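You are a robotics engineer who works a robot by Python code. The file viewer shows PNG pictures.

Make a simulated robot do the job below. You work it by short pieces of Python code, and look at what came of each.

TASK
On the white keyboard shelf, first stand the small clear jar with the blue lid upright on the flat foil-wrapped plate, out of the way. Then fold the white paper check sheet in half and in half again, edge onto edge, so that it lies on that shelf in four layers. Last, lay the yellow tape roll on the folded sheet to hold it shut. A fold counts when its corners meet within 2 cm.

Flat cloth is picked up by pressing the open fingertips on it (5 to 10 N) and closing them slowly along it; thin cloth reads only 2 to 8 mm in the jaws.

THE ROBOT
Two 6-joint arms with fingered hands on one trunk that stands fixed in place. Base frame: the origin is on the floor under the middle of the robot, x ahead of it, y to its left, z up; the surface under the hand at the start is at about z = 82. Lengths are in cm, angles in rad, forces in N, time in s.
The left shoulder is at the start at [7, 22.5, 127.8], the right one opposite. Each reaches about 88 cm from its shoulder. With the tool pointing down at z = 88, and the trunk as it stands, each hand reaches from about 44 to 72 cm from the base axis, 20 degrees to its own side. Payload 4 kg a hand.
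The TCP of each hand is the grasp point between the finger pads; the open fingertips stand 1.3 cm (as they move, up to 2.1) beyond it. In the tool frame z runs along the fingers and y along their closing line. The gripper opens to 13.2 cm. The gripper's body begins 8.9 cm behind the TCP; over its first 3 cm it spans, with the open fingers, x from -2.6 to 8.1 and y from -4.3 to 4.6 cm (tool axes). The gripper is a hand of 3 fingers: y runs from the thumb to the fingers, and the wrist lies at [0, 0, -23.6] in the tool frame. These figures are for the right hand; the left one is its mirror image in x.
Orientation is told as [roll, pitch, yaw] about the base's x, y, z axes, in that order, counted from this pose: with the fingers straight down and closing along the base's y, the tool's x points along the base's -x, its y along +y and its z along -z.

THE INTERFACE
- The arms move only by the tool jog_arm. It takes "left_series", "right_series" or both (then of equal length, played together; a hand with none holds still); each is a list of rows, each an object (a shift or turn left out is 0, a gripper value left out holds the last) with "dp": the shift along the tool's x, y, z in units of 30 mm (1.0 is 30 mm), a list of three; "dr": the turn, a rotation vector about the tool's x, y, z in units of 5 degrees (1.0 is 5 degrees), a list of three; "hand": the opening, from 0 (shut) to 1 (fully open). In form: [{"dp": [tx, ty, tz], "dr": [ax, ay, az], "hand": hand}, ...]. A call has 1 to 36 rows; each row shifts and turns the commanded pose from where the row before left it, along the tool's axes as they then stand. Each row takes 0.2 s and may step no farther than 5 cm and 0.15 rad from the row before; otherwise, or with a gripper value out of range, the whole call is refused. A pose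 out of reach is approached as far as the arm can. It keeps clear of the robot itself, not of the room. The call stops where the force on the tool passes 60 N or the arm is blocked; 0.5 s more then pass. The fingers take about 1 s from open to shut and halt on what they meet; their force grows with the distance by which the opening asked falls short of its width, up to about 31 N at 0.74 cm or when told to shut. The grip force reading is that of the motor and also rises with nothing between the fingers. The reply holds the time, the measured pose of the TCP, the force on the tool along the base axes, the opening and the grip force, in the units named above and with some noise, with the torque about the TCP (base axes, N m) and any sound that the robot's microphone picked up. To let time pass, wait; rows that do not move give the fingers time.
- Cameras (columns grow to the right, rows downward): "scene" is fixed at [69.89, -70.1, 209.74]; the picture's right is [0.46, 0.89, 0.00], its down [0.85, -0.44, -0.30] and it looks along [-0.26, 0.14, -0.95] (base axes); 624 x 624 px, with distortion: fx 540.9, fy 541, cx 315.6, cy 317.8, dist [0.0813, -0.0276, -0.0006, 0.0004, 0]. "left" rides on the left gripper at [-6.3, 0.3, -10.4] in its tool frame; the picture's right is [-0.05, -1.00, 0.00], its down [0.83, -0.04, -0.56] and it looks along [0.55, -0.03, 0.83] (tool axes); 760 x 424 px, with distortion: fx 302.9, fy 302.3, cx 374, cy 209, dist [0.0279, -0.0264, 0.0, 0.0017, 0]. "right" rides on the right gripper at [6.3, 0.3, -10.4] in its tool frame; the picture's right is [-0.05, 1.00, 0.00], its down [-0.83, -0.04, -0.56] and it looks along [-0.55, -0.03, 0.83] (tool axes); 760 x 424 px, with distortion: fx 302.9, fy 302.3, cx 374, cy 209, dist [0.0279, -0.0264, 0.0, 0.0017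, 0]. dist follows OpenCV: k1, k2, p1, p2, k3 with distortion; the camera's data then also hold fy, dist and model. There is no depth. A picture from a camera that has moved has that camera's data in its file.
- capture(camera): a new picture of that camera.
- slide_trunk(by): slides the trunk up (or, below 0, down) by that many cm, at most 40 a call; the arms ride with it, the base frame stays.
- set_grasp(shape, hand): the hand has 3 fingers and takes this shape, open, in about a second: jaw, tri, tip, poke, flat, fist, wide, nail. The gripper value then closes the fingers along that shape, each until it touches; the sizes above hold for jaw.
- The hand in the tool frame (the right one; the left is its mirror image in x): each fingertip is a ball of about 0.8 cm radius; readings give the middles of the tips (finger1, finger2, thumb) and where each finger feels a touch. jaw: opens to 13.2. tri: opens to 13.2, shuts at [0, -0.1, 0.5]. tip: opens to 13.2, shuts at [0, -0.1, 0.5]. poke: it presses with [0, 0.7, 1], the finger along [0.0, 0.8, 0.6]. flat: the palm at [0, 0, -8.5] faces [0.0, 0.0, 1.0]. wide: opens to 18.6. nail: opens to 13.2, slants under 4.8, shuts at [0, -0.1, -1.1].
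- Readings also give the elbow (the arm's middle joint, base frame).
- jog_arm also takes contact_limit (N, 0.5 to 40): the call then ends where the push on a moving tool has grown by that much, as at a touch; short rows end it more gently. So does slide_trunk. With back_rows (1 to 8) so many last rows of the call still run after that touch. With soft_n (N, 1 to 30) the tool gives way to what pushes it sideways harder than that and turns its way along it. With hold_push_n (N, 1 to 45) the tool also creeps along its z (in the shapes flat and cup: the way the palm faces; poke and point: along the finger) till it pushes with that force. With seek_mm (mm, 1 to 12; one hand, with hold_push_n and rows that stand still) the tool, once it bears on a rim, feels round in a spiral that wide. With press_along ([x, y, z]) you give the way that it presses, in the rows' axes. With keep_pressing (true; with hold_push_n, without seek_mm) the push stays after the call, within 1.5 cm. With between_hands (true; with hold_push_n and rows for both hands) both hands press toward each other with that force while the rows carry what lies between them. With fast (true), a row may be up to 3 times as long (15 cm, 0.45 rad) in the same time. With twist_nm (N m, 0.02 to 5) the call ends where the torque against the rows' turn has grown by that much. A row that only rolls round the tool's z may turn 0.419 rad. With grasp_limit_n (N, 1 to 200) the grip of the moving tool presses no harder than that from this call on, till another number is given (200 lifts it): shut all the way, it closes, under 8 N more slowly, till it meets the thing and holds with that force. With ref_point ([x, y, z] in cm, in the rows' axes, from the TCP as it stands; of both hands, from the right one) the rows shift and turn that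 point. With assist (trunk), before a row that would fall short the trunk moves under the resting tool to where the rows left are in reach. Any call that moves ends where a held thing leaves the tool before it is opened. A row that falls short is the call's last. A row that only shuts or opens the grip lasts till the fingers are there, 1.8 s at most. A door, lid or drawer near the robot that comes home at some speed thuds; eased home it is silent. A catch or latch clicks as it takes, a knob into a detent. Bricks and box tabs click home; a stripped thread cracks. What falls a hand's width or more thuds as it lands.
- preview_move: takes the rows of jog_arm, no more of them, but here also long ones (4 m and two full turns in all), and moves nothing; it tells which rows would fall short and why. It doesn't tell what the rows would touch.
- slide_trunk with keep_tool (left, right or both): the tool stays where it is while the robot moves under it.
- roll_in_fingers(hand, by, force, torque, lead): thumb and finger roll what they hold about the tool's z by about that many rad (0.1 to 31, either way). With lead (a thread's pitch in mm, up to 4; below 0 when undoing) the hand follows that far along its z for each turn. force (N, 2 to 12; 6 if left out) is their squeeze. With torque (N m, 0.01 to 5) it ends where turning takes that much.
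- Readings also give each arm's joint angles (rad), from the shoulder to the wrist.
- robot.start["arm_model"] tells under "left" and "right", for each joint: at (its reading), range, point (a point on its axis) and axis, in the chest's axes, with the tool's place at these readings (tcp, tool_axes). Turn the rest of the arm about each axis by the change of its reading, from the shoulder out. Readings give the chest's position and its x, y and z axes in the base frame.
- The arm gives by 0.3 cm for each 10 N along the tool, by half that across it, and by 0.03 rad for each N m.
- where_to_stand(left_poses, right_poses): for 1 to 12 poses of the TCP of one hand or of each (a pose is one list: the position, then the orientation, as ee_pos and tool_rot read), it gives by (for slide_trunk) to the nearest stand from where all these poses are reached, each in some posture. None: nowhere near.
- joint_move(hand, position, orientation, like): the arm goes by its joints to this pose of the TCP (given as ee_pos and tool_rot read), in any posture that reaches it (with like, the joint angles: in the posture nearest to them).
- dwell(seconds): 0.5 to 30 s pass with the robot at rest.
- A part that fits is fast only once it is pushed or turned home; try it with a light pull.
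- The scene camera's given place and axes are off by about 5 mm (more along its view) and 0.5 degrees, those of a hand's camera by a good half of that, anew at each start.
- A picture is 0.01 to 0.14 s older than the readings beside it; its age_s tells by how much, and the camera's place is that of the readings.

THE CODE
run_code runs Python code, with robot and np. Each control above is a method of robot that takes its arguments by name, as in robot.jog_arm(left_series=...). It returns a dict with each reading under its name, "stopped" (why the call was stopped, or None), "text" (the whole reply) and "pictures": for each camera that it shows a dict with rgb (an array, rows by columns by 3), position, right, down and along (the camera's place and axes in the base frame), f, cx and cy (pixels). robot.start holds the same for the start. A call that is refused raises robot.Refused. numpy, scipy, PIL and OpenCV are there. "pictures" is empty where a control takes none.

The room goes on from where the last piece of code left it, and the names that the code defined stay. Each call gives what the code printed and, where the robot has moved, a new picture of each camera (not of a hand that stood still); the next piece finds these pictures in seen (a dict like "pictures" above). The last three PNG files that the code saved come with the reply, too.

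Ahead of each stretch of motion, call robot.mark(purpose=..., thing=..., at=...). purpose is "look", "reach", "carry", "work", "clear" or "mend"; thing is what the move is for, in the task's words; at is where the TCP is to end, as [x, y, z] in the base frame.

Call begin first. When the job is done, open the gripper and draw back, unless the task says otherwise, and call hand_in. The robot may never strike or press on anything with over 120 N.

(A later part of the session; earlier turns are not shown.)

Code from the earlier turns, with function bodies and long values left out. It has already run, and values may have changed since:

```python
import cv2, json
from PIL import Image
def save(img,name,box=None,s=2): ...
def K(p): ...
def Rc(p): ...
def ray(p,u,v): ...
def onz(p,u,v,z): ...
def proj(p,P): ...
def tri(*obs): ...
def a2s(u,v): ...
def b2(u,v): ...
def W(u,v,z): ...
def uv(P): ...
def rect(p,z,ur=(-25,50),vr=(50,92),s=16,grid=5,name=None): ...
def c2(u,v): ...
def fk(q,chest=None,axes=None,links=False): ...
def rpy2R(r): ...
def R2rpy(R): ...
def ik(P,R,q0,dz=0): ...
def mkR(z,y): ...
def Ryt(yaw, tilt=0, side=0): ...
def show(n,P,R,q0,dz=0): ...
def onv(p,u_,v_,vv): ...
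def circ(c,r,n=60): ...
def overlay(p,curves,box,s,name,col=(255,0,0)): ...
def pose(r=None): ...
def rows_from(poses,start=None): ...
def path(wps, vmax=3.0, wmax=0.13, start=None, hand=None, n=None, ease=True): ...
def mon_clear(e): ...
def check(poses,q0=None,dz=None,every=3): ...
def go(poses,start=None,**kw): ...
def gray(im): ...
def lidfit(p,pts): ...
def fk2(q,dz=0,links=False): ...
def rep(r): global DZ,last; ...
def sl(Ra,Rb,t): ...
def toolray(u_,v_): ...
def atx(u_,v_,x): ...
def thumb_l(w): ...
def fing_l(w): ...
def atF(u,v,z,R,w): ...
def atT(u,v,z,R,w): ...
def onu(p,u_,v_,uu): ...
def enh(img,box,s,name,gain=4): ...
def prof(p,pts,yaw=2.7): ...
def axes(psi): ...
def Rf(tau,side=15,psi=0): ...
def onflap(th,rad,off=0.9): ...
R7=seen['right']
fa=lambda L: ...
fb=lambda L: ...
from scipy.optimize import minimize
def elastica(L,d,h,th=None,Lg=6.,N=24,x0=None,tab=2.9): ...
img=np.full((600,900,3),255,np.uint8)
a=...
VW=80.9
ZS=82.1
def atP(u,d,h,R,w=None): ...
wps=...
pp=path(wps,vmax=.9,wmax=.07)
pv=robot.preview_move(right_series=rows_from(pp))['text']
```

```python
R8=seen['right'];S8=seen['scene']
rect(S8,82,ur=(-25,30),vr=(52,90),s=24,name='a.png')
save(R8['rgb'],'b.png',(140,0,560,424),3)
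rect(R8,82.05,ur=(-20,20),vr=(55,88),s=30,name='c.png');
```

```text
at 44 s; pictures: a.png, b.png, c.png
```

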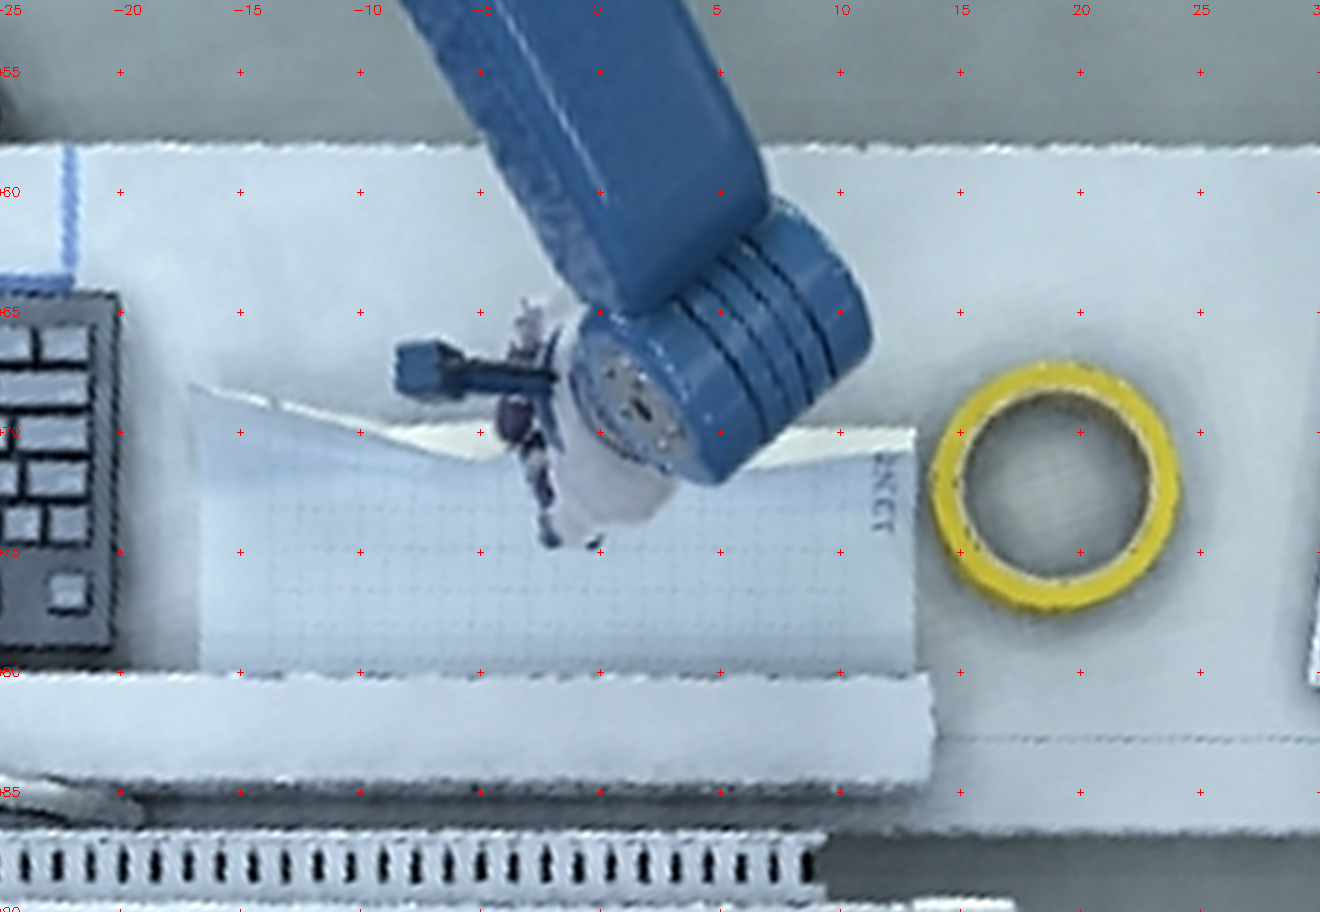

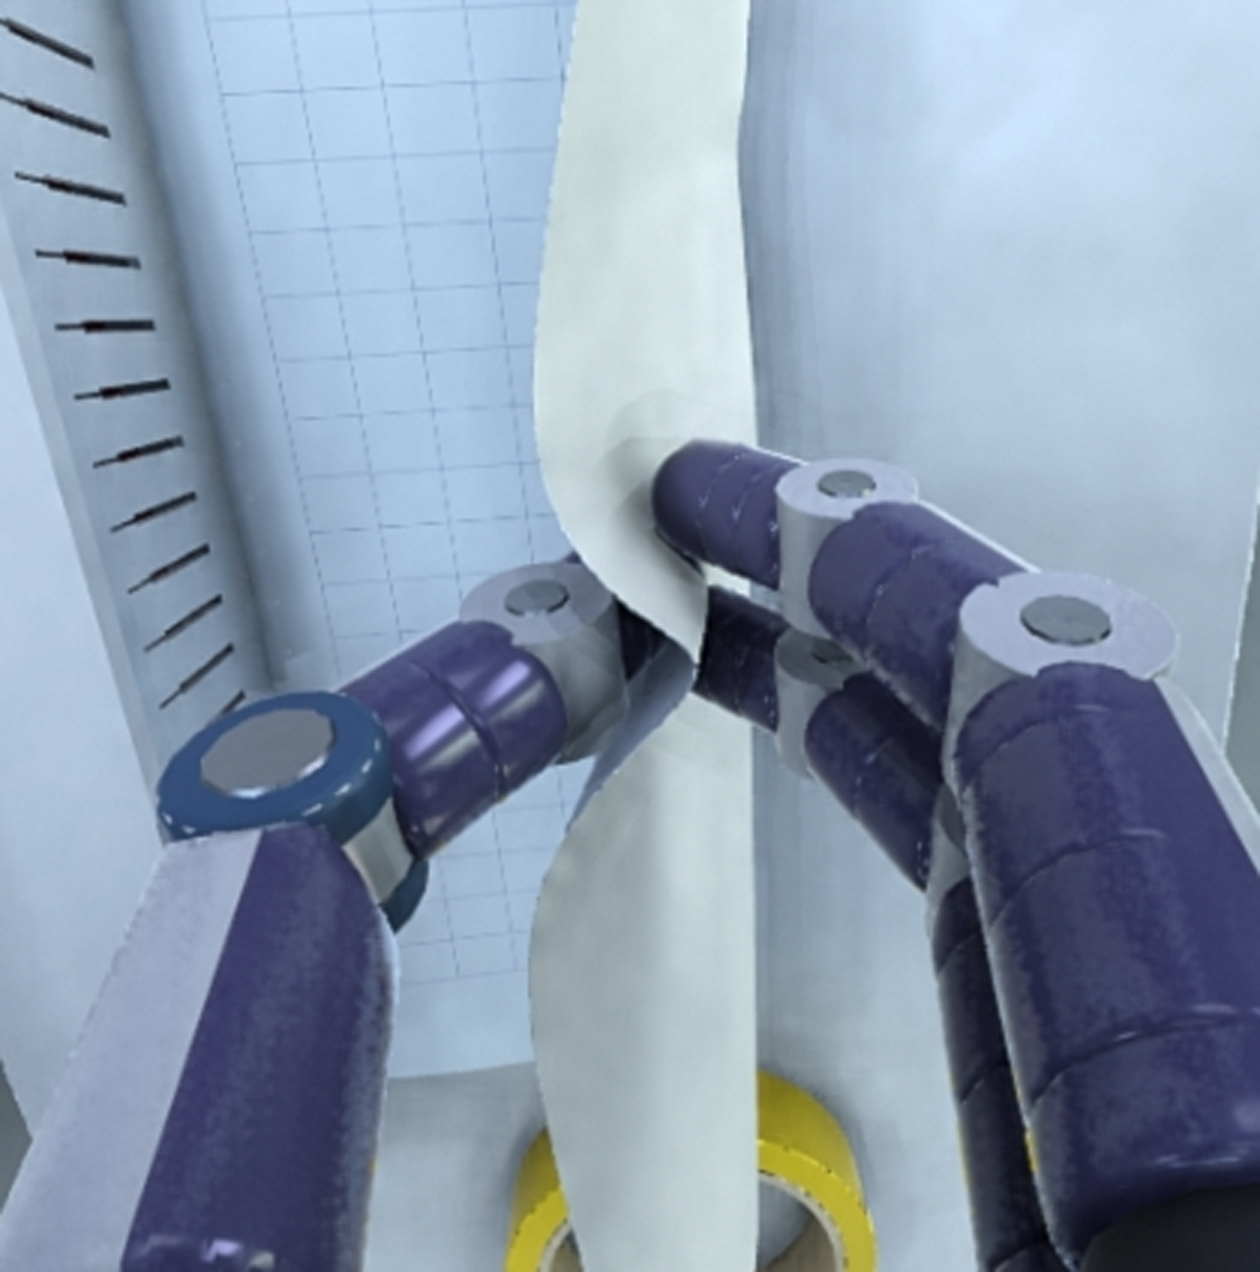

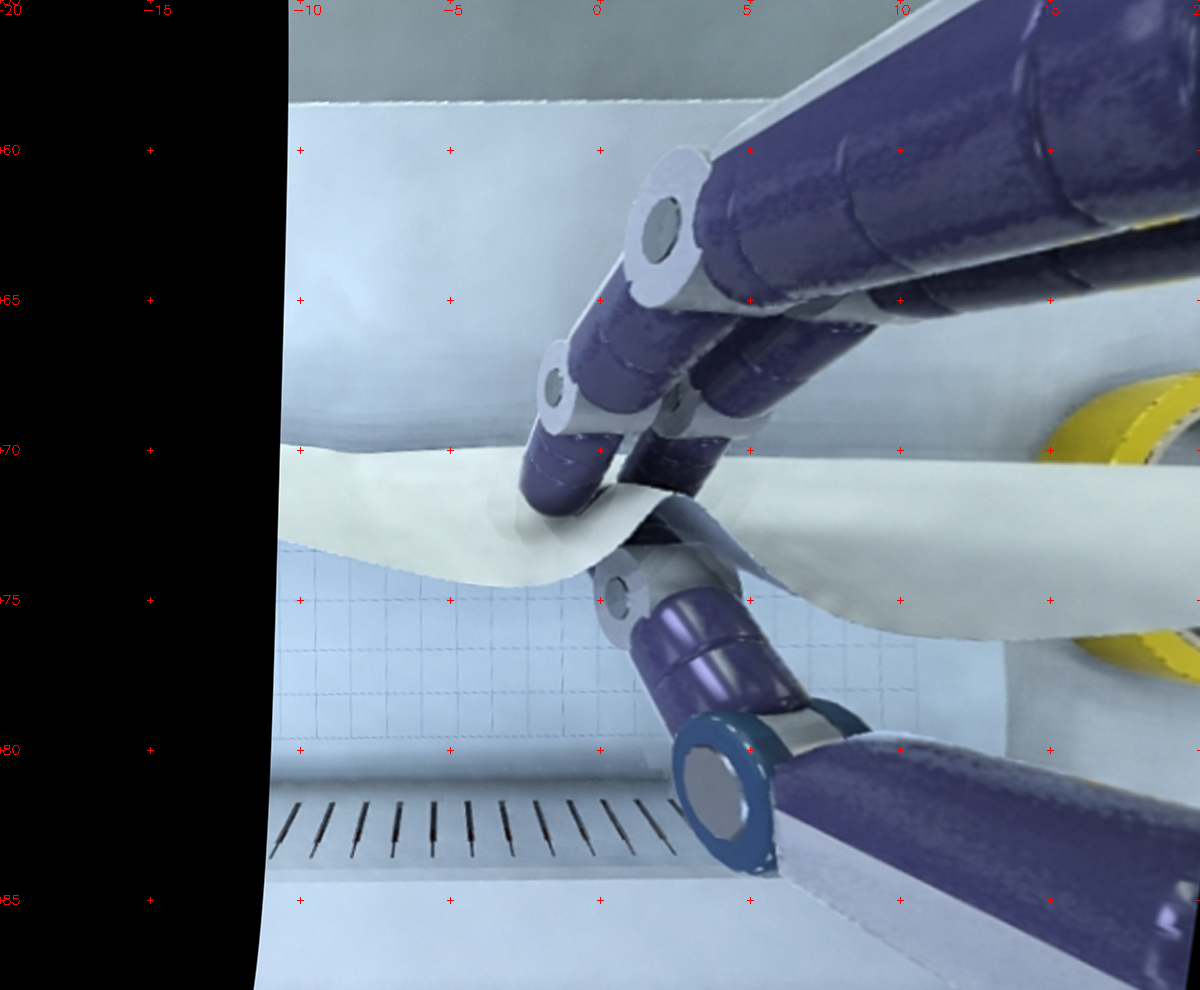

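```python
for Lg in (6,8):
  a=None;print('Lg',Lg)
  for L,d,h in [(17.6,10,7.0),(17.6,8.9,7.0),(17.5,8.2,6.3),(17.3,7.3,5.6),(17.1,6.6,4.8),(16.9,6.2,3.8),(16.7,6.2,2.6)]:
    a,(x,z),e=elastica(L,d,h,x0=a,Lg=Lg,tab=21-L)
    _,_,e1=elastica(L,d+.1,h,x0=a,Lg=Lg,tab=21-L);_,_,e2=elastica(L,d,h+.1,x0=a,Lg=Lg,tab=21-L)
    F=np.array([e1-e,e2-e])/.1; t=np.array([np.cos(a[-1]),np.sin(a[-1])]); n=np.array([-t[1],t[0]])
    print((d,h),'theta %.0f'%np.degrees(a[-1]),'mu %.2f'%(F@t/(F@n)),'Fn %.3f'%(F@n),'ball',(np.array([d,h])-n*.87).round(1),'tab tip',(np.array([d,h])+t*(21-L)).round(1),'apex %.1f top %.1f'%(x.max(),z.max()),'zmax flat %.2f'%z[:6].max())
```

```text
Lg 6
(10, 7.0) theta 127 mu 0.01 Fn 0.058 ball [10.7  7.5] tab tip [8.  9.7] apex 11.7 top 7.0 zmax flat -0.00
(8.9, 7.0) theta 137 mu 0.09 Fn 0.054 ball [9.5 7.6] tab tip [6.4 9.3] apex 11.2 top 7.0 zmax flat 0.00
(8.2, 6.3) theta 151 mu 0.06 Fn 0.064 ball [8.6 7.1] tab tip [5.1 8. ] apex 11.2 top 6.3 zmax flat 0.00
(7.3, 5.6) theta 165 mu 0.08 Fn 0.070 ball [7.5 6.4] tab tip [3.7 6.5] apex 10.9 top 5.6 zmax flat -0.00
(6.6, 4.8) theta 179 mu 0.12 Fn 0.078 ball [6.6 5.7] tab tip [2.7 4.9] apex 10.6 top 4.8 zmax flat -0.00
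(6.2, 3.8) theta 194 mu 0.18 Fn 0.093 ball [6.  4.6] tab tip [2.2 2.8] apex 10.4 top 4.1 zmax flat 0.00
(6.2, 2.6) theta 212 mu 0.27 Fn 0.119 ball [5.7 3.3] tab tip [2.6 0.3] apex 10.4 top 3.5 zmax flat -0.00
Lg 8
(10, 7.0) theta 127 mu -0.32 Fn 0.073 ball [10.7  7.5] tab tip [7.9 9.7] apex 11.7 top 7.0 zmax flat 0.00
(8.9, 7.0) theta 138 mu -0.23 Fn 0.072 ball [9.5 7.6] tab tip [6.4 9.3] apex 11.3 top 7.0 zmax flat -0.00
(8.2, 6.3) theta 151 mu -0.15 Fn 0.085 ball [8.6 7.1] tab tip [5.1 8. ] apex 11.2 top 6.3 zmax flat -0.00
(7.3, 5.6) theta 165 mu -0.06 Fn 0.094 ball [7.5 6.4] tab tip [3.7 6.5] apex 10.9 top 5.6 zmax flat 0.00
(6.6, 4.8) theta 179 mu 0.03 Fn 0.104 ball [6.6 5.7] tab tip [2.7 4.8] apex 10.6 top 4.8 zmax flat 0.00
(6.2, 3.8) theta 194 mu 0.14 Fn 0.119 ball [6.  4.6] tab tip [2.2 2.8] apex 10.4 top 4.1 zmax flat -0.00
(6.2, 2.6) theta 212 mu 0.28 Fn 0.143 ball [5.7 3.3] tab tip [2.5 0.3] apex 10.4 top 3.5 zmax flat 0.00
at 44 s; pictures: none, as the robot has not moved
```

```python
def fing_l(w): return np.array([0,(w/2+.80) if w>0.3 else .4+w*1.8,.54])
def atFd(u,d,h,R,w): return (W(u,VW-d,ZS+h)-R@fing_l(w),R,w/13.2)
P,R=pose();Fc=uv(P+R@np.array([0,.36,.6]));print(Fc)
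seq=[(9.65,7.5,-5,.4),(9.65,7.5,-5,.7),(9.6,7.45,-4,1.1),(9.55,7.4,-3,1.6),(9.45,7.35,-1,2.2),(9.3,7.25,1,2.9),(9.1,7.15,4,3.6),(8.8,7.0,7,4.2),(8.4,6.8,10,4.6),(8.0,6.55,13,4.7),(7.7,6.35,15,4.7),(7.5,6.2,16,4.7)]
pp=[atFd(-1.8,d,h,Rf(t,15,-.3),w) for d,h,t,w in seq]
check(pp,None,None,3)
r=go(pp); print(r['right_fingertips'])
```

```text
[-1.84 71.25 89.6 ]
0 [-1.65 72.29 90.03] e0.00 [2.32 0.69 1.35 2.39 1.14 0.69] elb [ -9.  51. 130.] wr [  4.  74. 113.] mon 15.2
3 [-1.65 72.97 89.94] e0.00 [2.32 0.69 1.35 2.37 1.11 0.71] elb [ -9.  51. 130.] wr [  4.  74. 113.] mon 15.1
6 [-1.65 74.36 89.95] e0.00 [2.36 0.7  1.43 2.23 1.02 0.84] elb [-10.  51. 131.] wr [  4.  73. 113.] mon 14.1
9 [-1.64 75.85 89.87] e0.00 [2.4  0.72 1.53 2.   0.91 1.05] elb [-11.  51. 131.] wr [  4.  71. 112.] mon 12.9
11 [-1.65 76.28 89.67] e0.00 [2.41 0.73 1.56 1.92 0.88 1.14] elb [-12.  51. 131.] wr [  4.  70. 112.] mon 12.7
rows 12 max err 0.00 max joint step 0.08 monitor 12.7
t 47.3 stop None | tcp [-1.67 76.38 89.58] rpy [-0.285, 0.257, 0.713] F [-0.64 -0.92  0.6 ] w 4.63 gf 0.0 dz -11.8
   q [2.41, 0.73, 0.0, 1.555, 1.923, 0.89, 1.134] elb [-13.15  48.92 131.77] tips [[-2.93, 73.48, 88.56], [-0.68, 73.56, 87.97], [-1.76, 79.65, 90.1]]
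   > right joints allow a turn about the tool's z of: [1.92, -4.014]
[[1.16, 3.07, 0.52], [-1.16, 3.15, 0.49], [-0.01, -3.29, 0.4]]
at 47 s; pictures: scene, right
```

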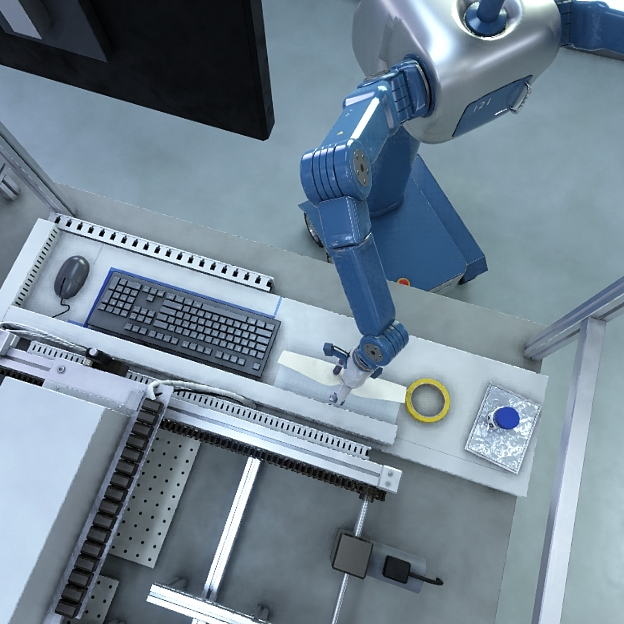

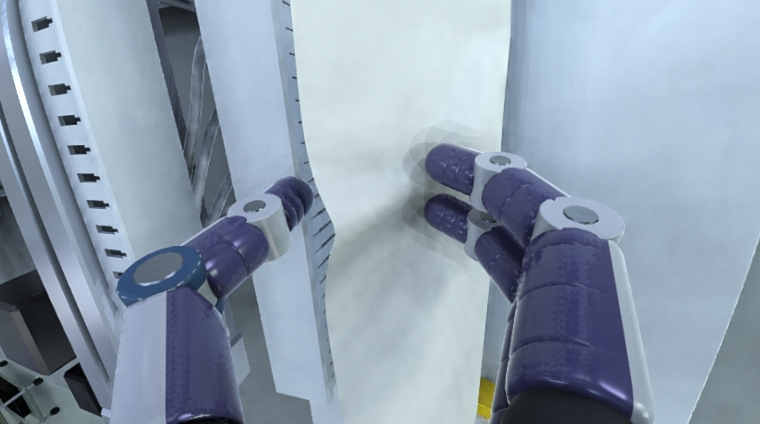

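```python
R9=seen['right'];S9=seen['scene']
rect(S9,82,ur=(-25,30),vr=(56,88),s=24,name='a.png')
rect(R9,88,ur=(-12,20),vr=(62,86),s=40,name='b.png');print(uv(R9['position']))
```

```text
[ -4.95  72.8  100.74]
at 47 s; pictures: a.png, b.png
```

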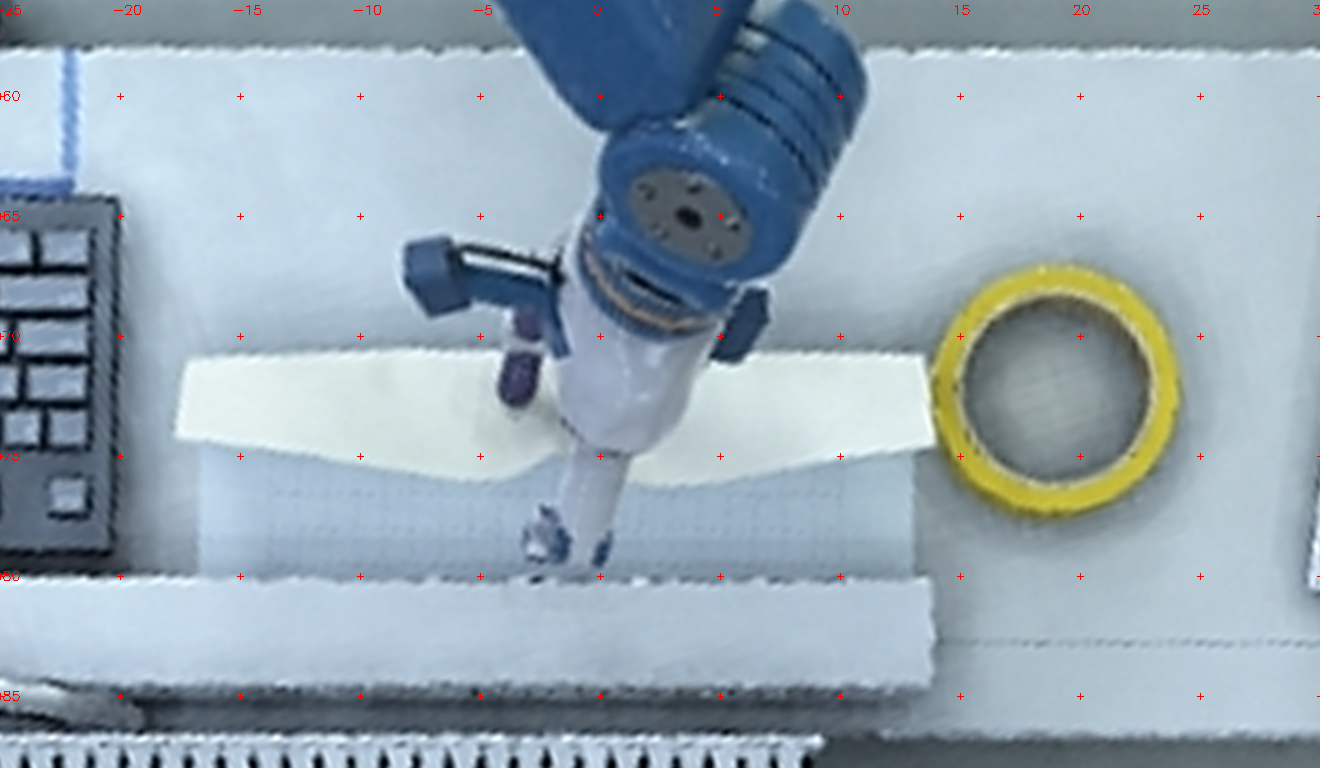

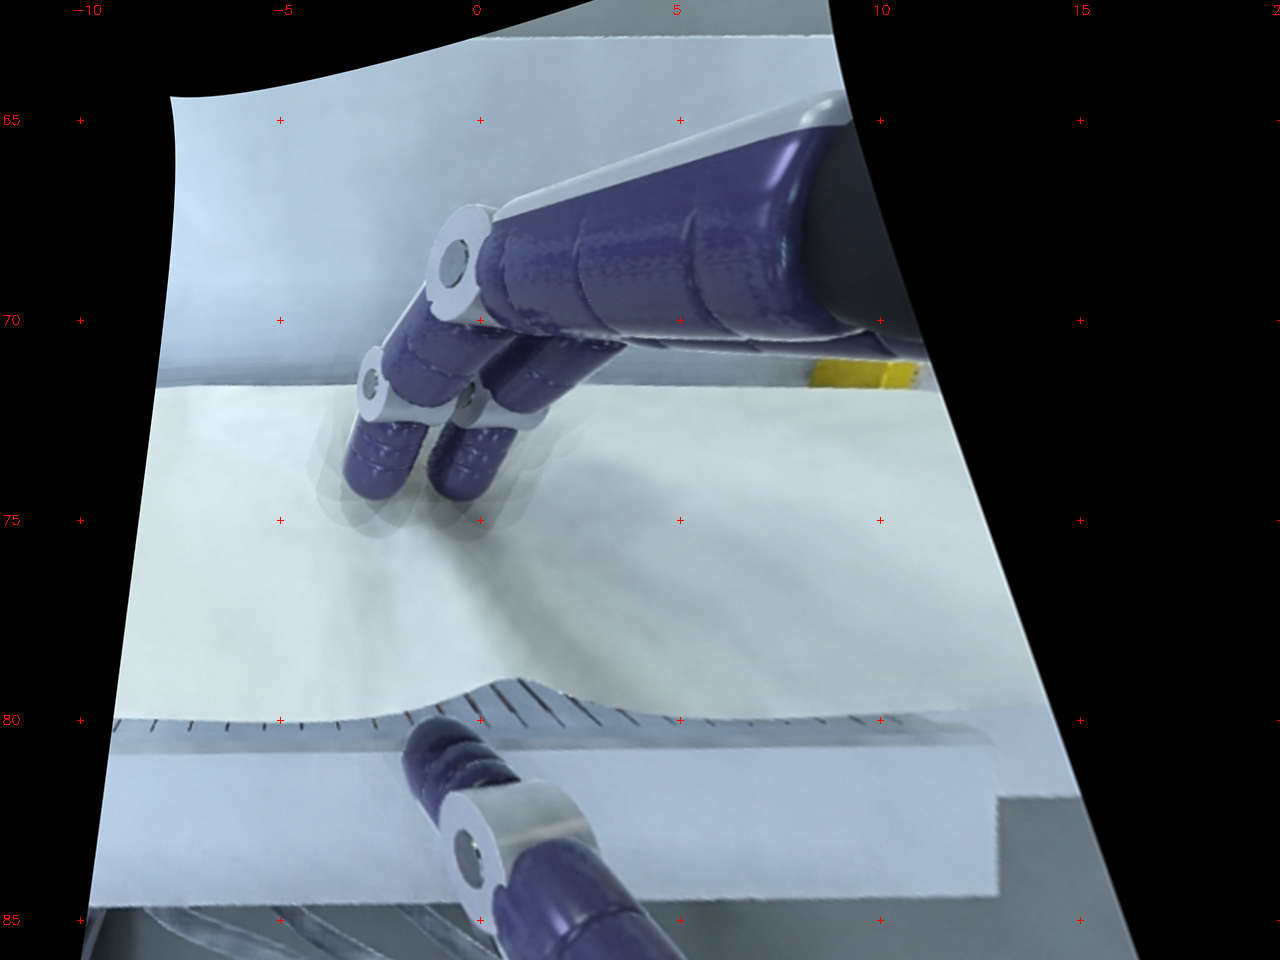

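```python
seq=[(7.5,6.2,17,5.2),(7.45,6.1,19,5.8),(7.4,5.9,21,6.3),(7.35,5.6,23,6.5),(7.3,5.2,25,6.5),(7.2,4.8,26,6.5),(7.1,4.4,27,6.5),(7.05,4.05,28,6.5),(7.0,3.8,28,6.5),(7.0,3.7,28,6.5)]
pp=[atFd(-1.8,d,h,Rf(t,15,-.3),w) for d,h,t,w in seq]
check(pp,None,None,0)
r=go(pp); print(r['right_fingertips'])
rect(robot.capture(camera='scene')['pictures']['scene'],82,ur=(-25,30),vr=(56,88),s=24,name='a.png');
```

```text
rows 10 max err 0.00 max joint step 0.08 monitor 11.9
t 49.8 stop None | tcp [-1.42 77.08 88.15] rpy [-0.508, 0.231, 0.666] F [-0.21  0.64  0.3 ] w 6.41 gf 0.1 dz -11.8
   q [2.405, 0.75, 0.0, 1.707, 1.491, 0.813, 1.574] elb [-13.86  49.13 131.1 ] tips [[-2.77, 73.71, 86.16], [-0.43, 73.94, 85.59], [-1.39, 80.96, 89.79]]
   > right joints allow a turn about the tool's z of: [1.396, -4.538]
[[1.24, 3.92, 0.49], [-1.18, 3.97, 0.48], [-0.11, -4.19, 0.38]]
at 50 s; pictures: scene, right, a.png
```

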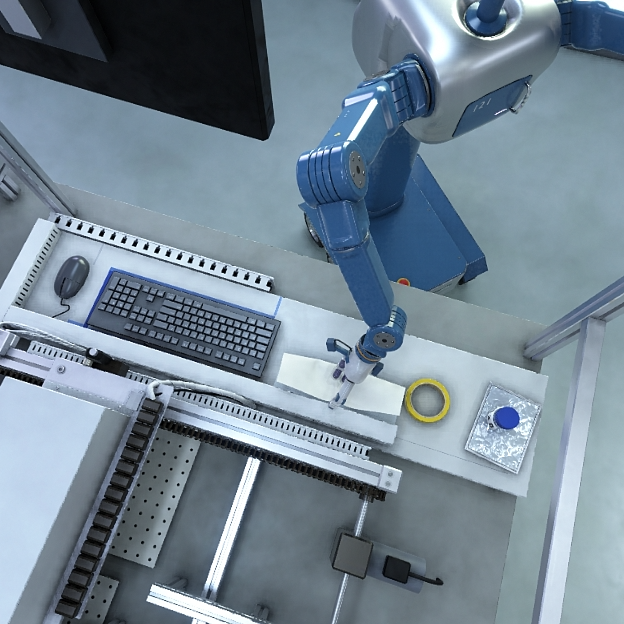

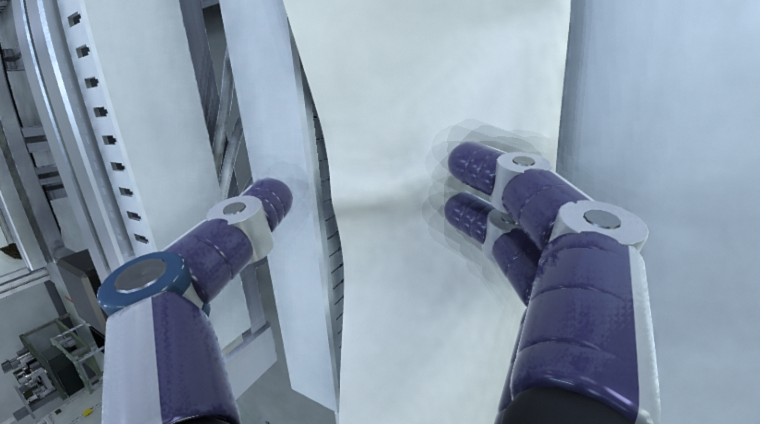

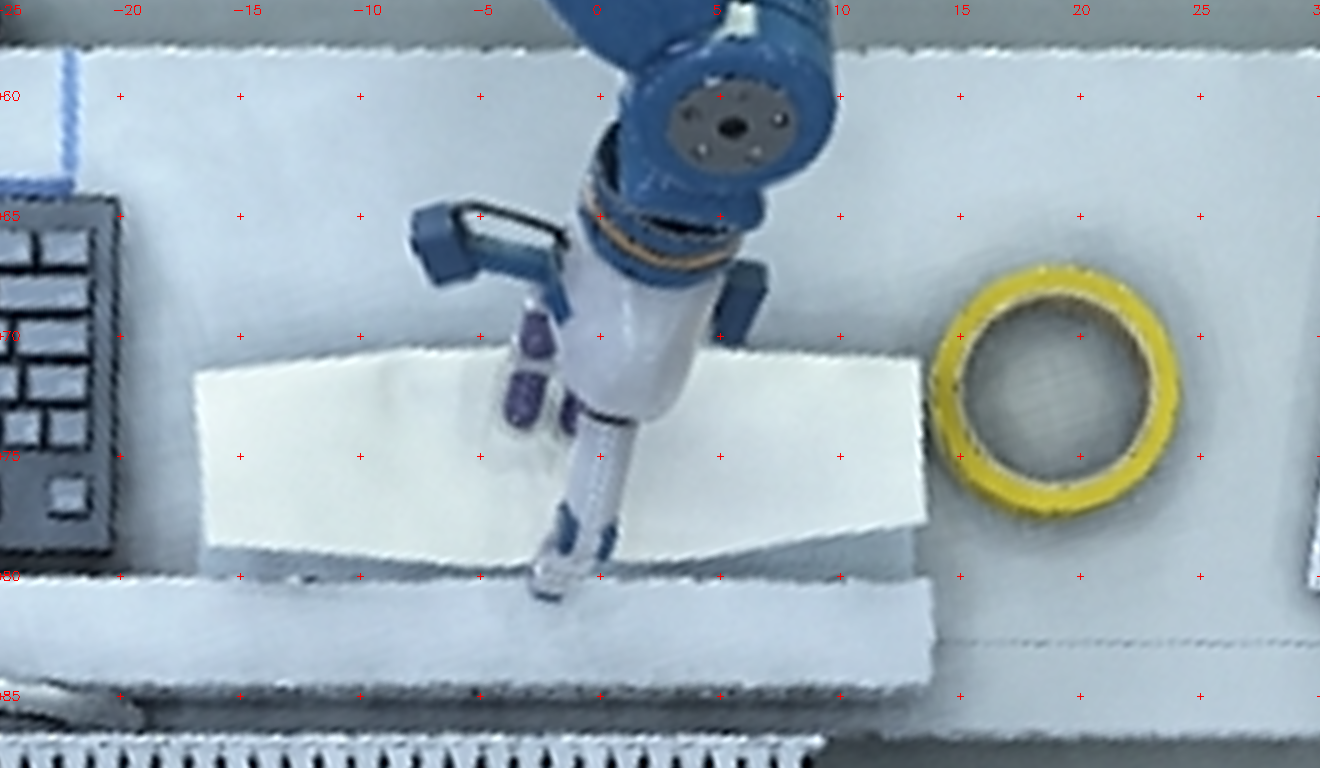

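```python
R10=seen['right'];S10=seen['scene']
def edge3d(Rp,pxs,S,app):
    # app: apparent (u,v) polyline of the same edge on z=82 in the scene view
    app=np.array(app);o_s=uv(S['position']);out=[]
    for px in pxs:
        o,d=ray(Rp,*px);ts=np.linspace(5,35,600);Q=np.array([uv(o+d*t) for t in ts])
        A=o_s+(Q-o_s)*((82-o_s[2])/(Q[:,2]-o_s[2]))[:,None]
        e=np.abs(A[:,1]-np.interp(A[:,0],app[:,0],app[:,1]));out.append(Q[e.argmin()])
    return np.array(out)
print(edge3d(R10,[(283,0),(300,60),(320,120),(331,190),(342,260),(341,340),(338,420)],S10,[(-16.3,78.6),(-10,79),(-5,79.6),(-2,79.5),(2,79.4),(5,79.2),(10,78.4),(13.6,77.8)]).round(1))
save(R10['rgb'],'a.png',(200,0,620,424),3)
```

```text
[[-8.4 80.2 88.7]
 [-6.6 80.3 88. ]
 [-4.2 80.3 87.1]
 [-0.9 80.2 86.9]
 [ 2.9 80.1 86.7]
 [ 7.1 79.7 87.9]
 [11.  79.3 89.3]]
at 50 s; pictures: a.png
```

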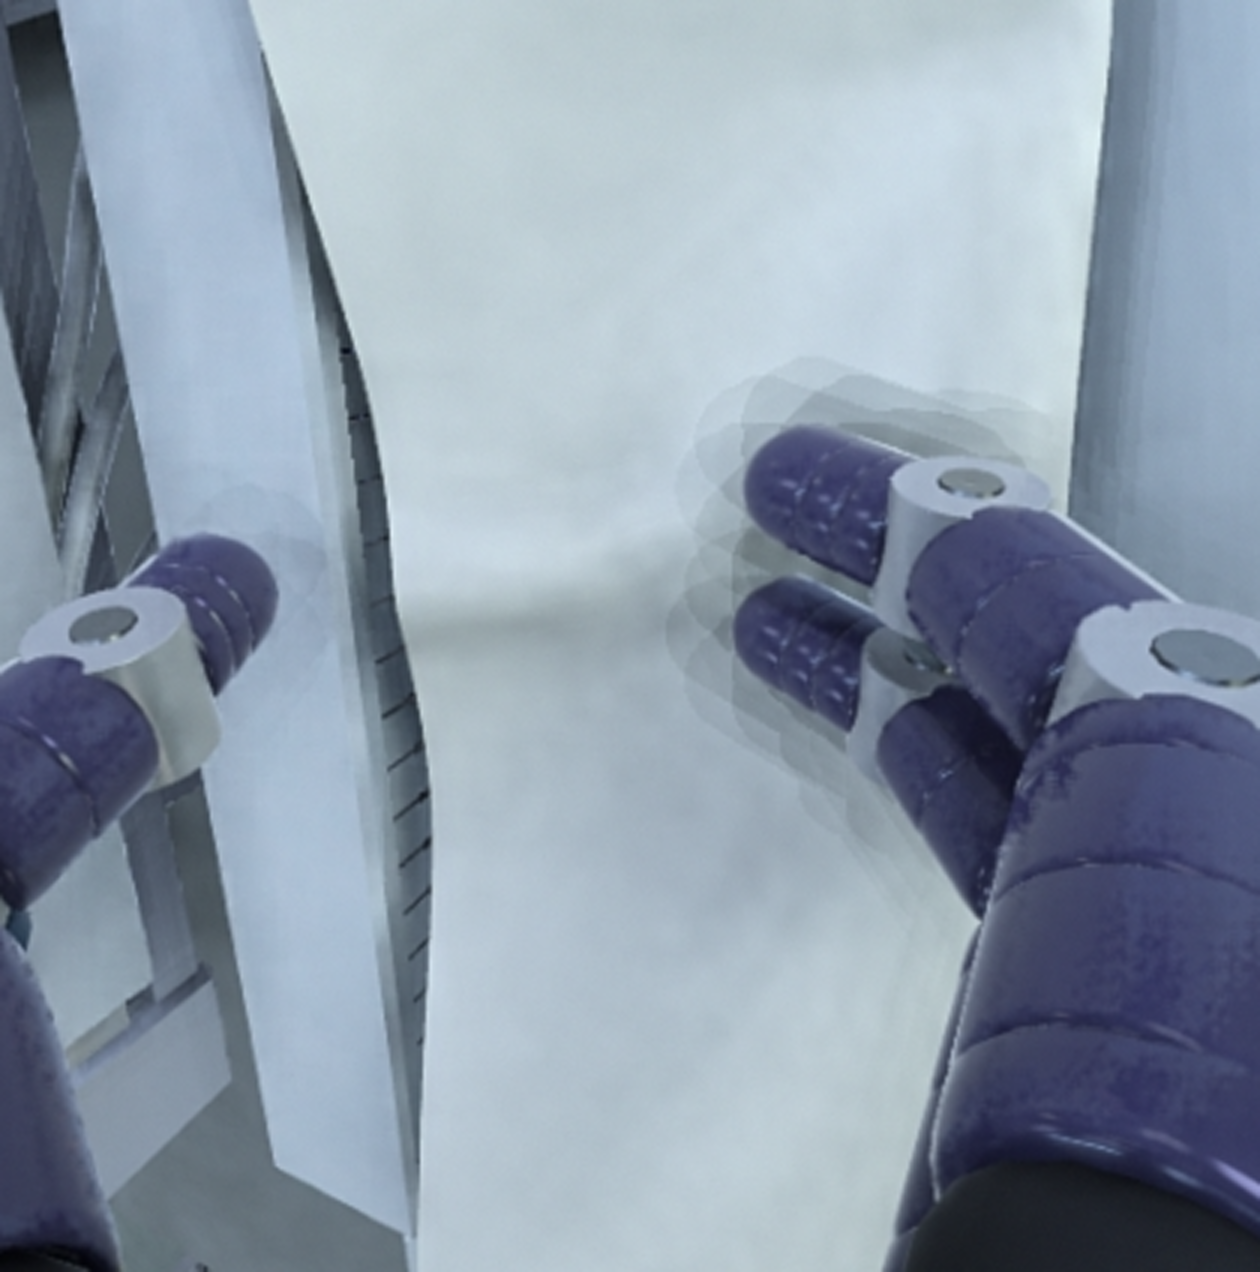

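```python
seq=[(7.05,3.7,28,15,5.7),(7.15,3.65,28,14,4.6),(7.3,3.55,28,13,3.4),(7.45,3.35,29,11,2.3),(7.6,3.0,29,9,1.5),(7.7,2.6,30,7,1.1),(7.75,2.2,30,5,1.0),(7.75,1.85,30,4,1.0),(7.75,1.6,30,3,1.0),(7.75,1.5,30,3,1.0)]
pp=[atFd(-1.8,d,h,Rf(t,s,-.3),w) for d,h,t,s,w in seq]
check(pp,None,None,0)
r=go(pp); print(r['right_fingertips'])
rect(robot.capture(camera='scene')['pictures']['scene'],82,ur=(-25,30),vr=(56,88),s=24,name='a.png');
```

```text
rows 10 max err 0.00 max joint step 0.10 monitor 8.8
t 52.4 stop None | tcp [-1.92 74.02 84.81] rpy [-0.523, 0.046, 0.764] F [0.21 0.35 0.1 ] w 1.14 gf 0.0 dz -11.8
   q [2.536, 1.091, 0.0, 1.901, 1.072, 0.812, 1.698] elb [-23.26  48.63 126.54] tips [[-3.2, 73.18, 83.81], [-0.73, 73.21, 83.76], [-1.97, 75.39, 85.15]]
   > right joints allow a turn about the tool's z of: [1.222, -4.712]
[[1.25, 1.23, 0.51], [-1.22, 1.22, 0.45], [0.03, -1.36, 0.39]]
at 53 s; pictures: scene, right, a.png
```

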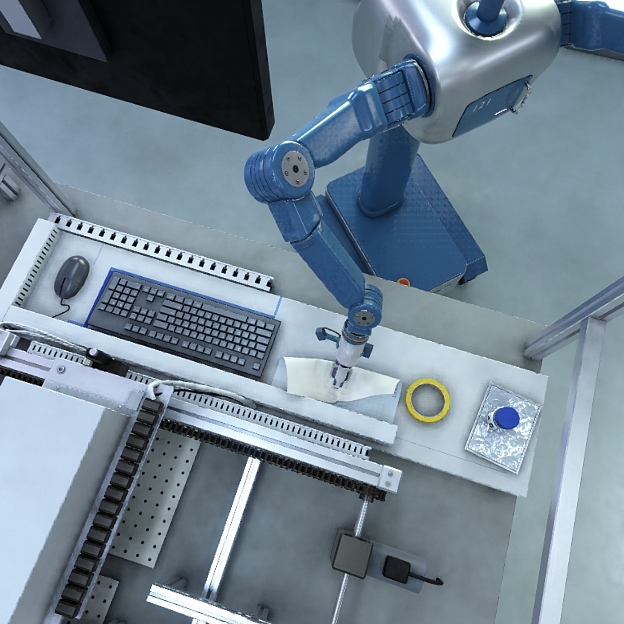

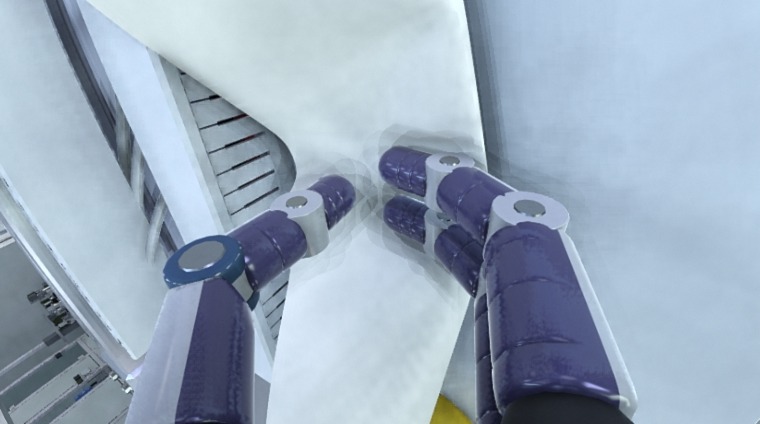

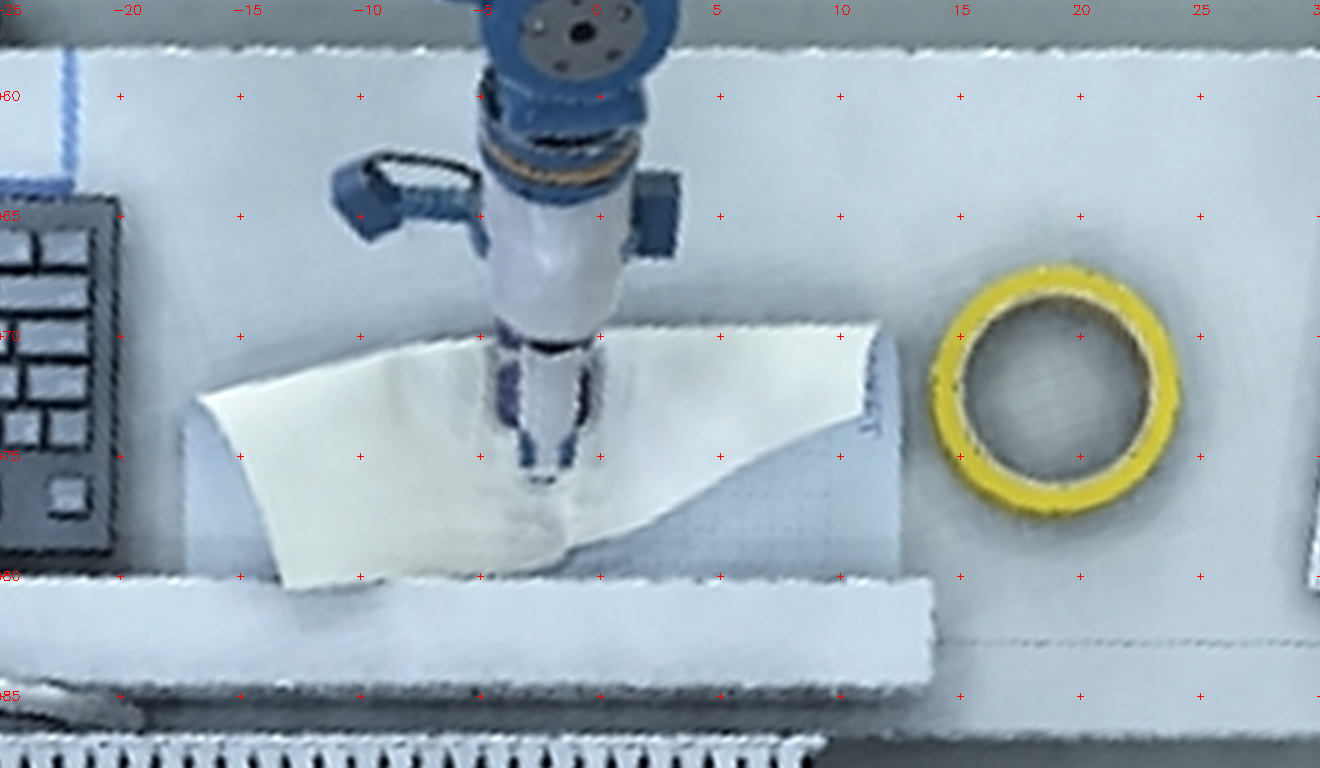

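```python
R11=seen['right'];S11=seen['scene']
def avg(cam,n=6):
    ps=[robot.capture(camera=cam)['pictures'][cam] for i in range(n)]
    p=dict(ps[-1]);p['rgb']=np.mean([q['rgb'] for q in ps],0).round().astype(np.uint8);return p
S11=avg('scene')
im=rect(S11,82,ur=(-22,18),vr=(62,86),s=36)
im=np.clip((im.astype(float)-120)*2.0,0,255).astype(np.uint8);Image.fromarray(im).save('a.png')
im=np.clip((R11['rgb'].astype(float)-100)*1.8,0,255).astype(np.uint8);save(im,'b.png',None,2)
print(edge3d(R11,[(92,0),(160,57),(220,95),(280,135),(296,165),(288,280),(275,360),(268,420)],S11,[(-13,80.5),(-8,80),(-3,79.8),(-1.5,79.2),(-1,78.8),(2,77.8),(6,75.4),(11,73.2)]).round(1))
print(edge3d(R11,[(465,0),(475,70),(484,135),(470,305),(445,375),(430,420)],S11,[(-16.7,72.6),(-8,70.3),(-4.5,70),(1,69.5),(11.5,69.4)]).round(1))
```

```text
[[-8.8 81.1 88.6]
 [-7.1 80.8 87.3]
 [-5.5 80.4 85.7]
 [-3.3 80.  83.4]
 [-1.7 79.5 83.2]
 [ 2.9 78.  86.6]
 [ 5.2 77.  89.1]
 [ 7.  76.4 90.6]]
[[-8.1 71.  84.8]
 [-6.4 70.7 84.2]
 [-4.4 70.3 83.4]
 [ 3.3 69.9 83.6]
 [ 6.5 70.2 85.3]
 [ 8.9 70.4 86.3]]
at 53 s; pictures: a.png, b.png
```

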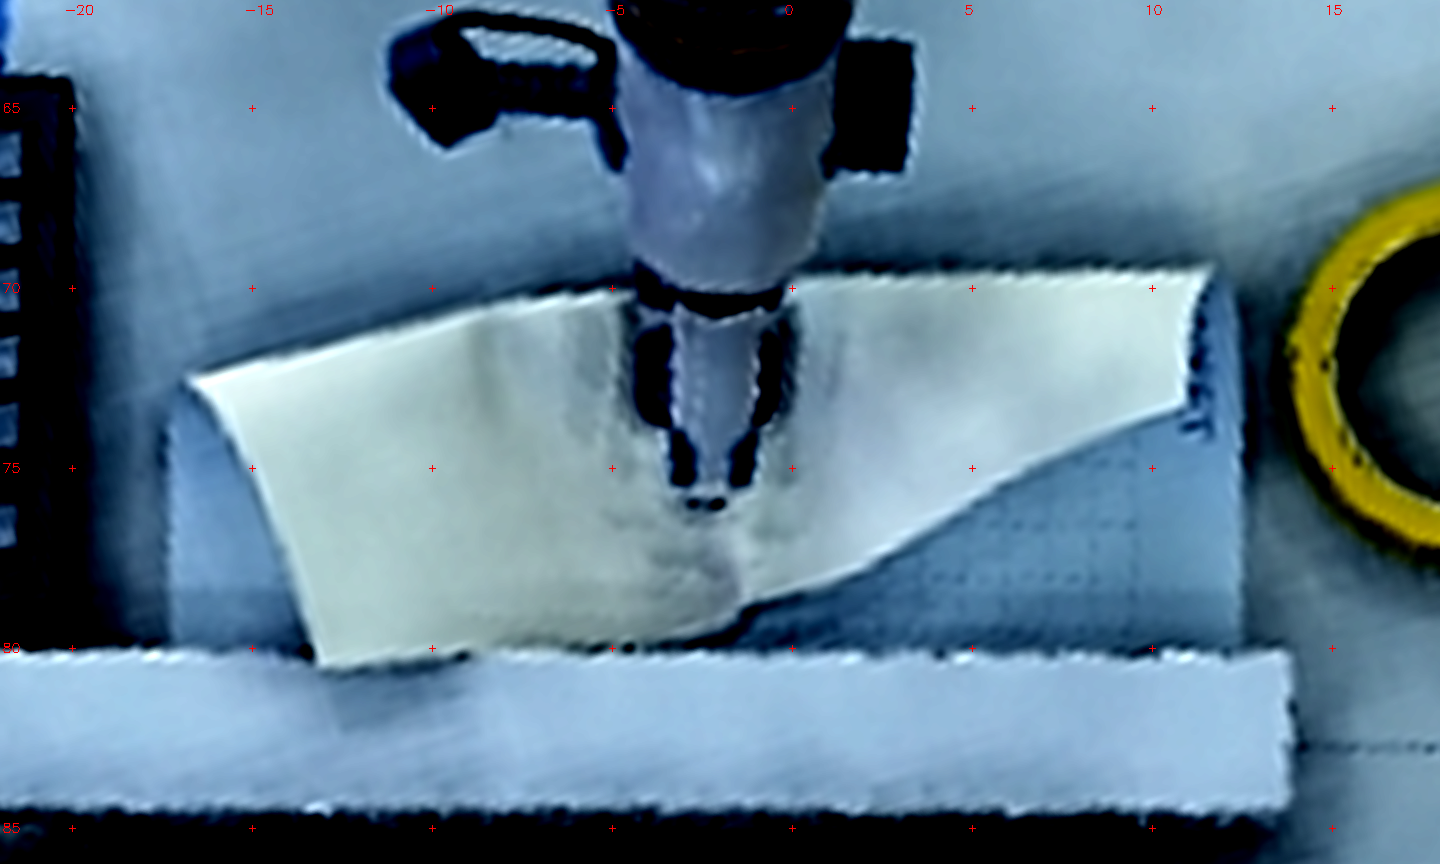

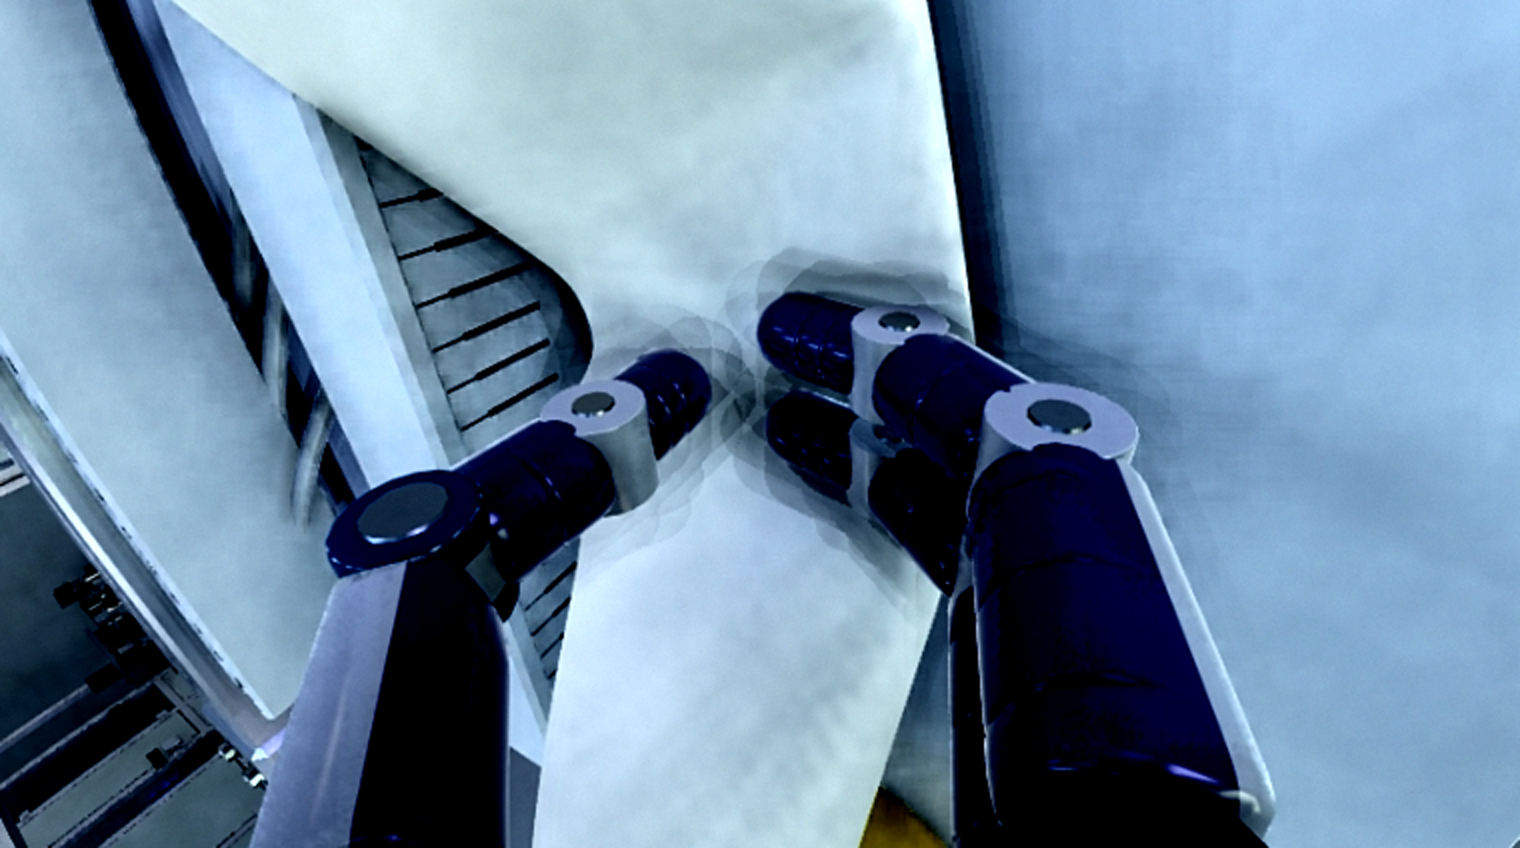

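```python
seq=[(7.75,1.5,30,3,1),(7.72,1.5,30,3,3.5),(7.65,1.5,31,2,6.5),(7.55,1.45,32,2,9.5),(7.45,1.42,33,1,12),(7.38,1.4,33,1,13.3),(7.35,1.4,33,1,14)]
pp=[atFd(-1.8,d,h,Rf(t,s,ps),1.0) for d,h,t,s,ps in seq]
check(pp,None,None,0)
CMD=atFd(-1.8,7.75,1.5,Rf(30,3,-.3),1.0)[:2]
r=go([p[:2] for p in pp],start=CMD); CMD=pp[-1][:2]
def view(name='a.png',ur=(-22,18),vr=(60,86),s=34,z=82):
    S=avg('scene',4);im=rect(S,z,ur=ur,vr=vr,s=s)
    Image.fromarray(np.clip((im.astype(float)-100)*1.7,0,255).astype(np.uint8)).save(name);return S
S12=view()
```

```text
rows 7 max err 0.00 max joint step 0.09 monitor 9.2
t 54.4 stop None | tcp [-2.16 74.39 84.66] rpy [-0.575, 0.011, 0.531] F [ 0.14  0.57 -0.2 ] w 1.14 gf 0.0 dz -11.8
   q [2.44, 0.935, 0.0, 1.887, 1.086, 0.82, 2.056] elb [-19.09  49.65 128.74] tips [[-3.06, 73.3, 83.61], [-0.8, 73.94, 83.61], [-2.53, 75.69, 85.07]]
   > right joints allow a turn about the tool's z of: [0.873, -5.061]
at 55 s; pictures: scene, right, a.png
```

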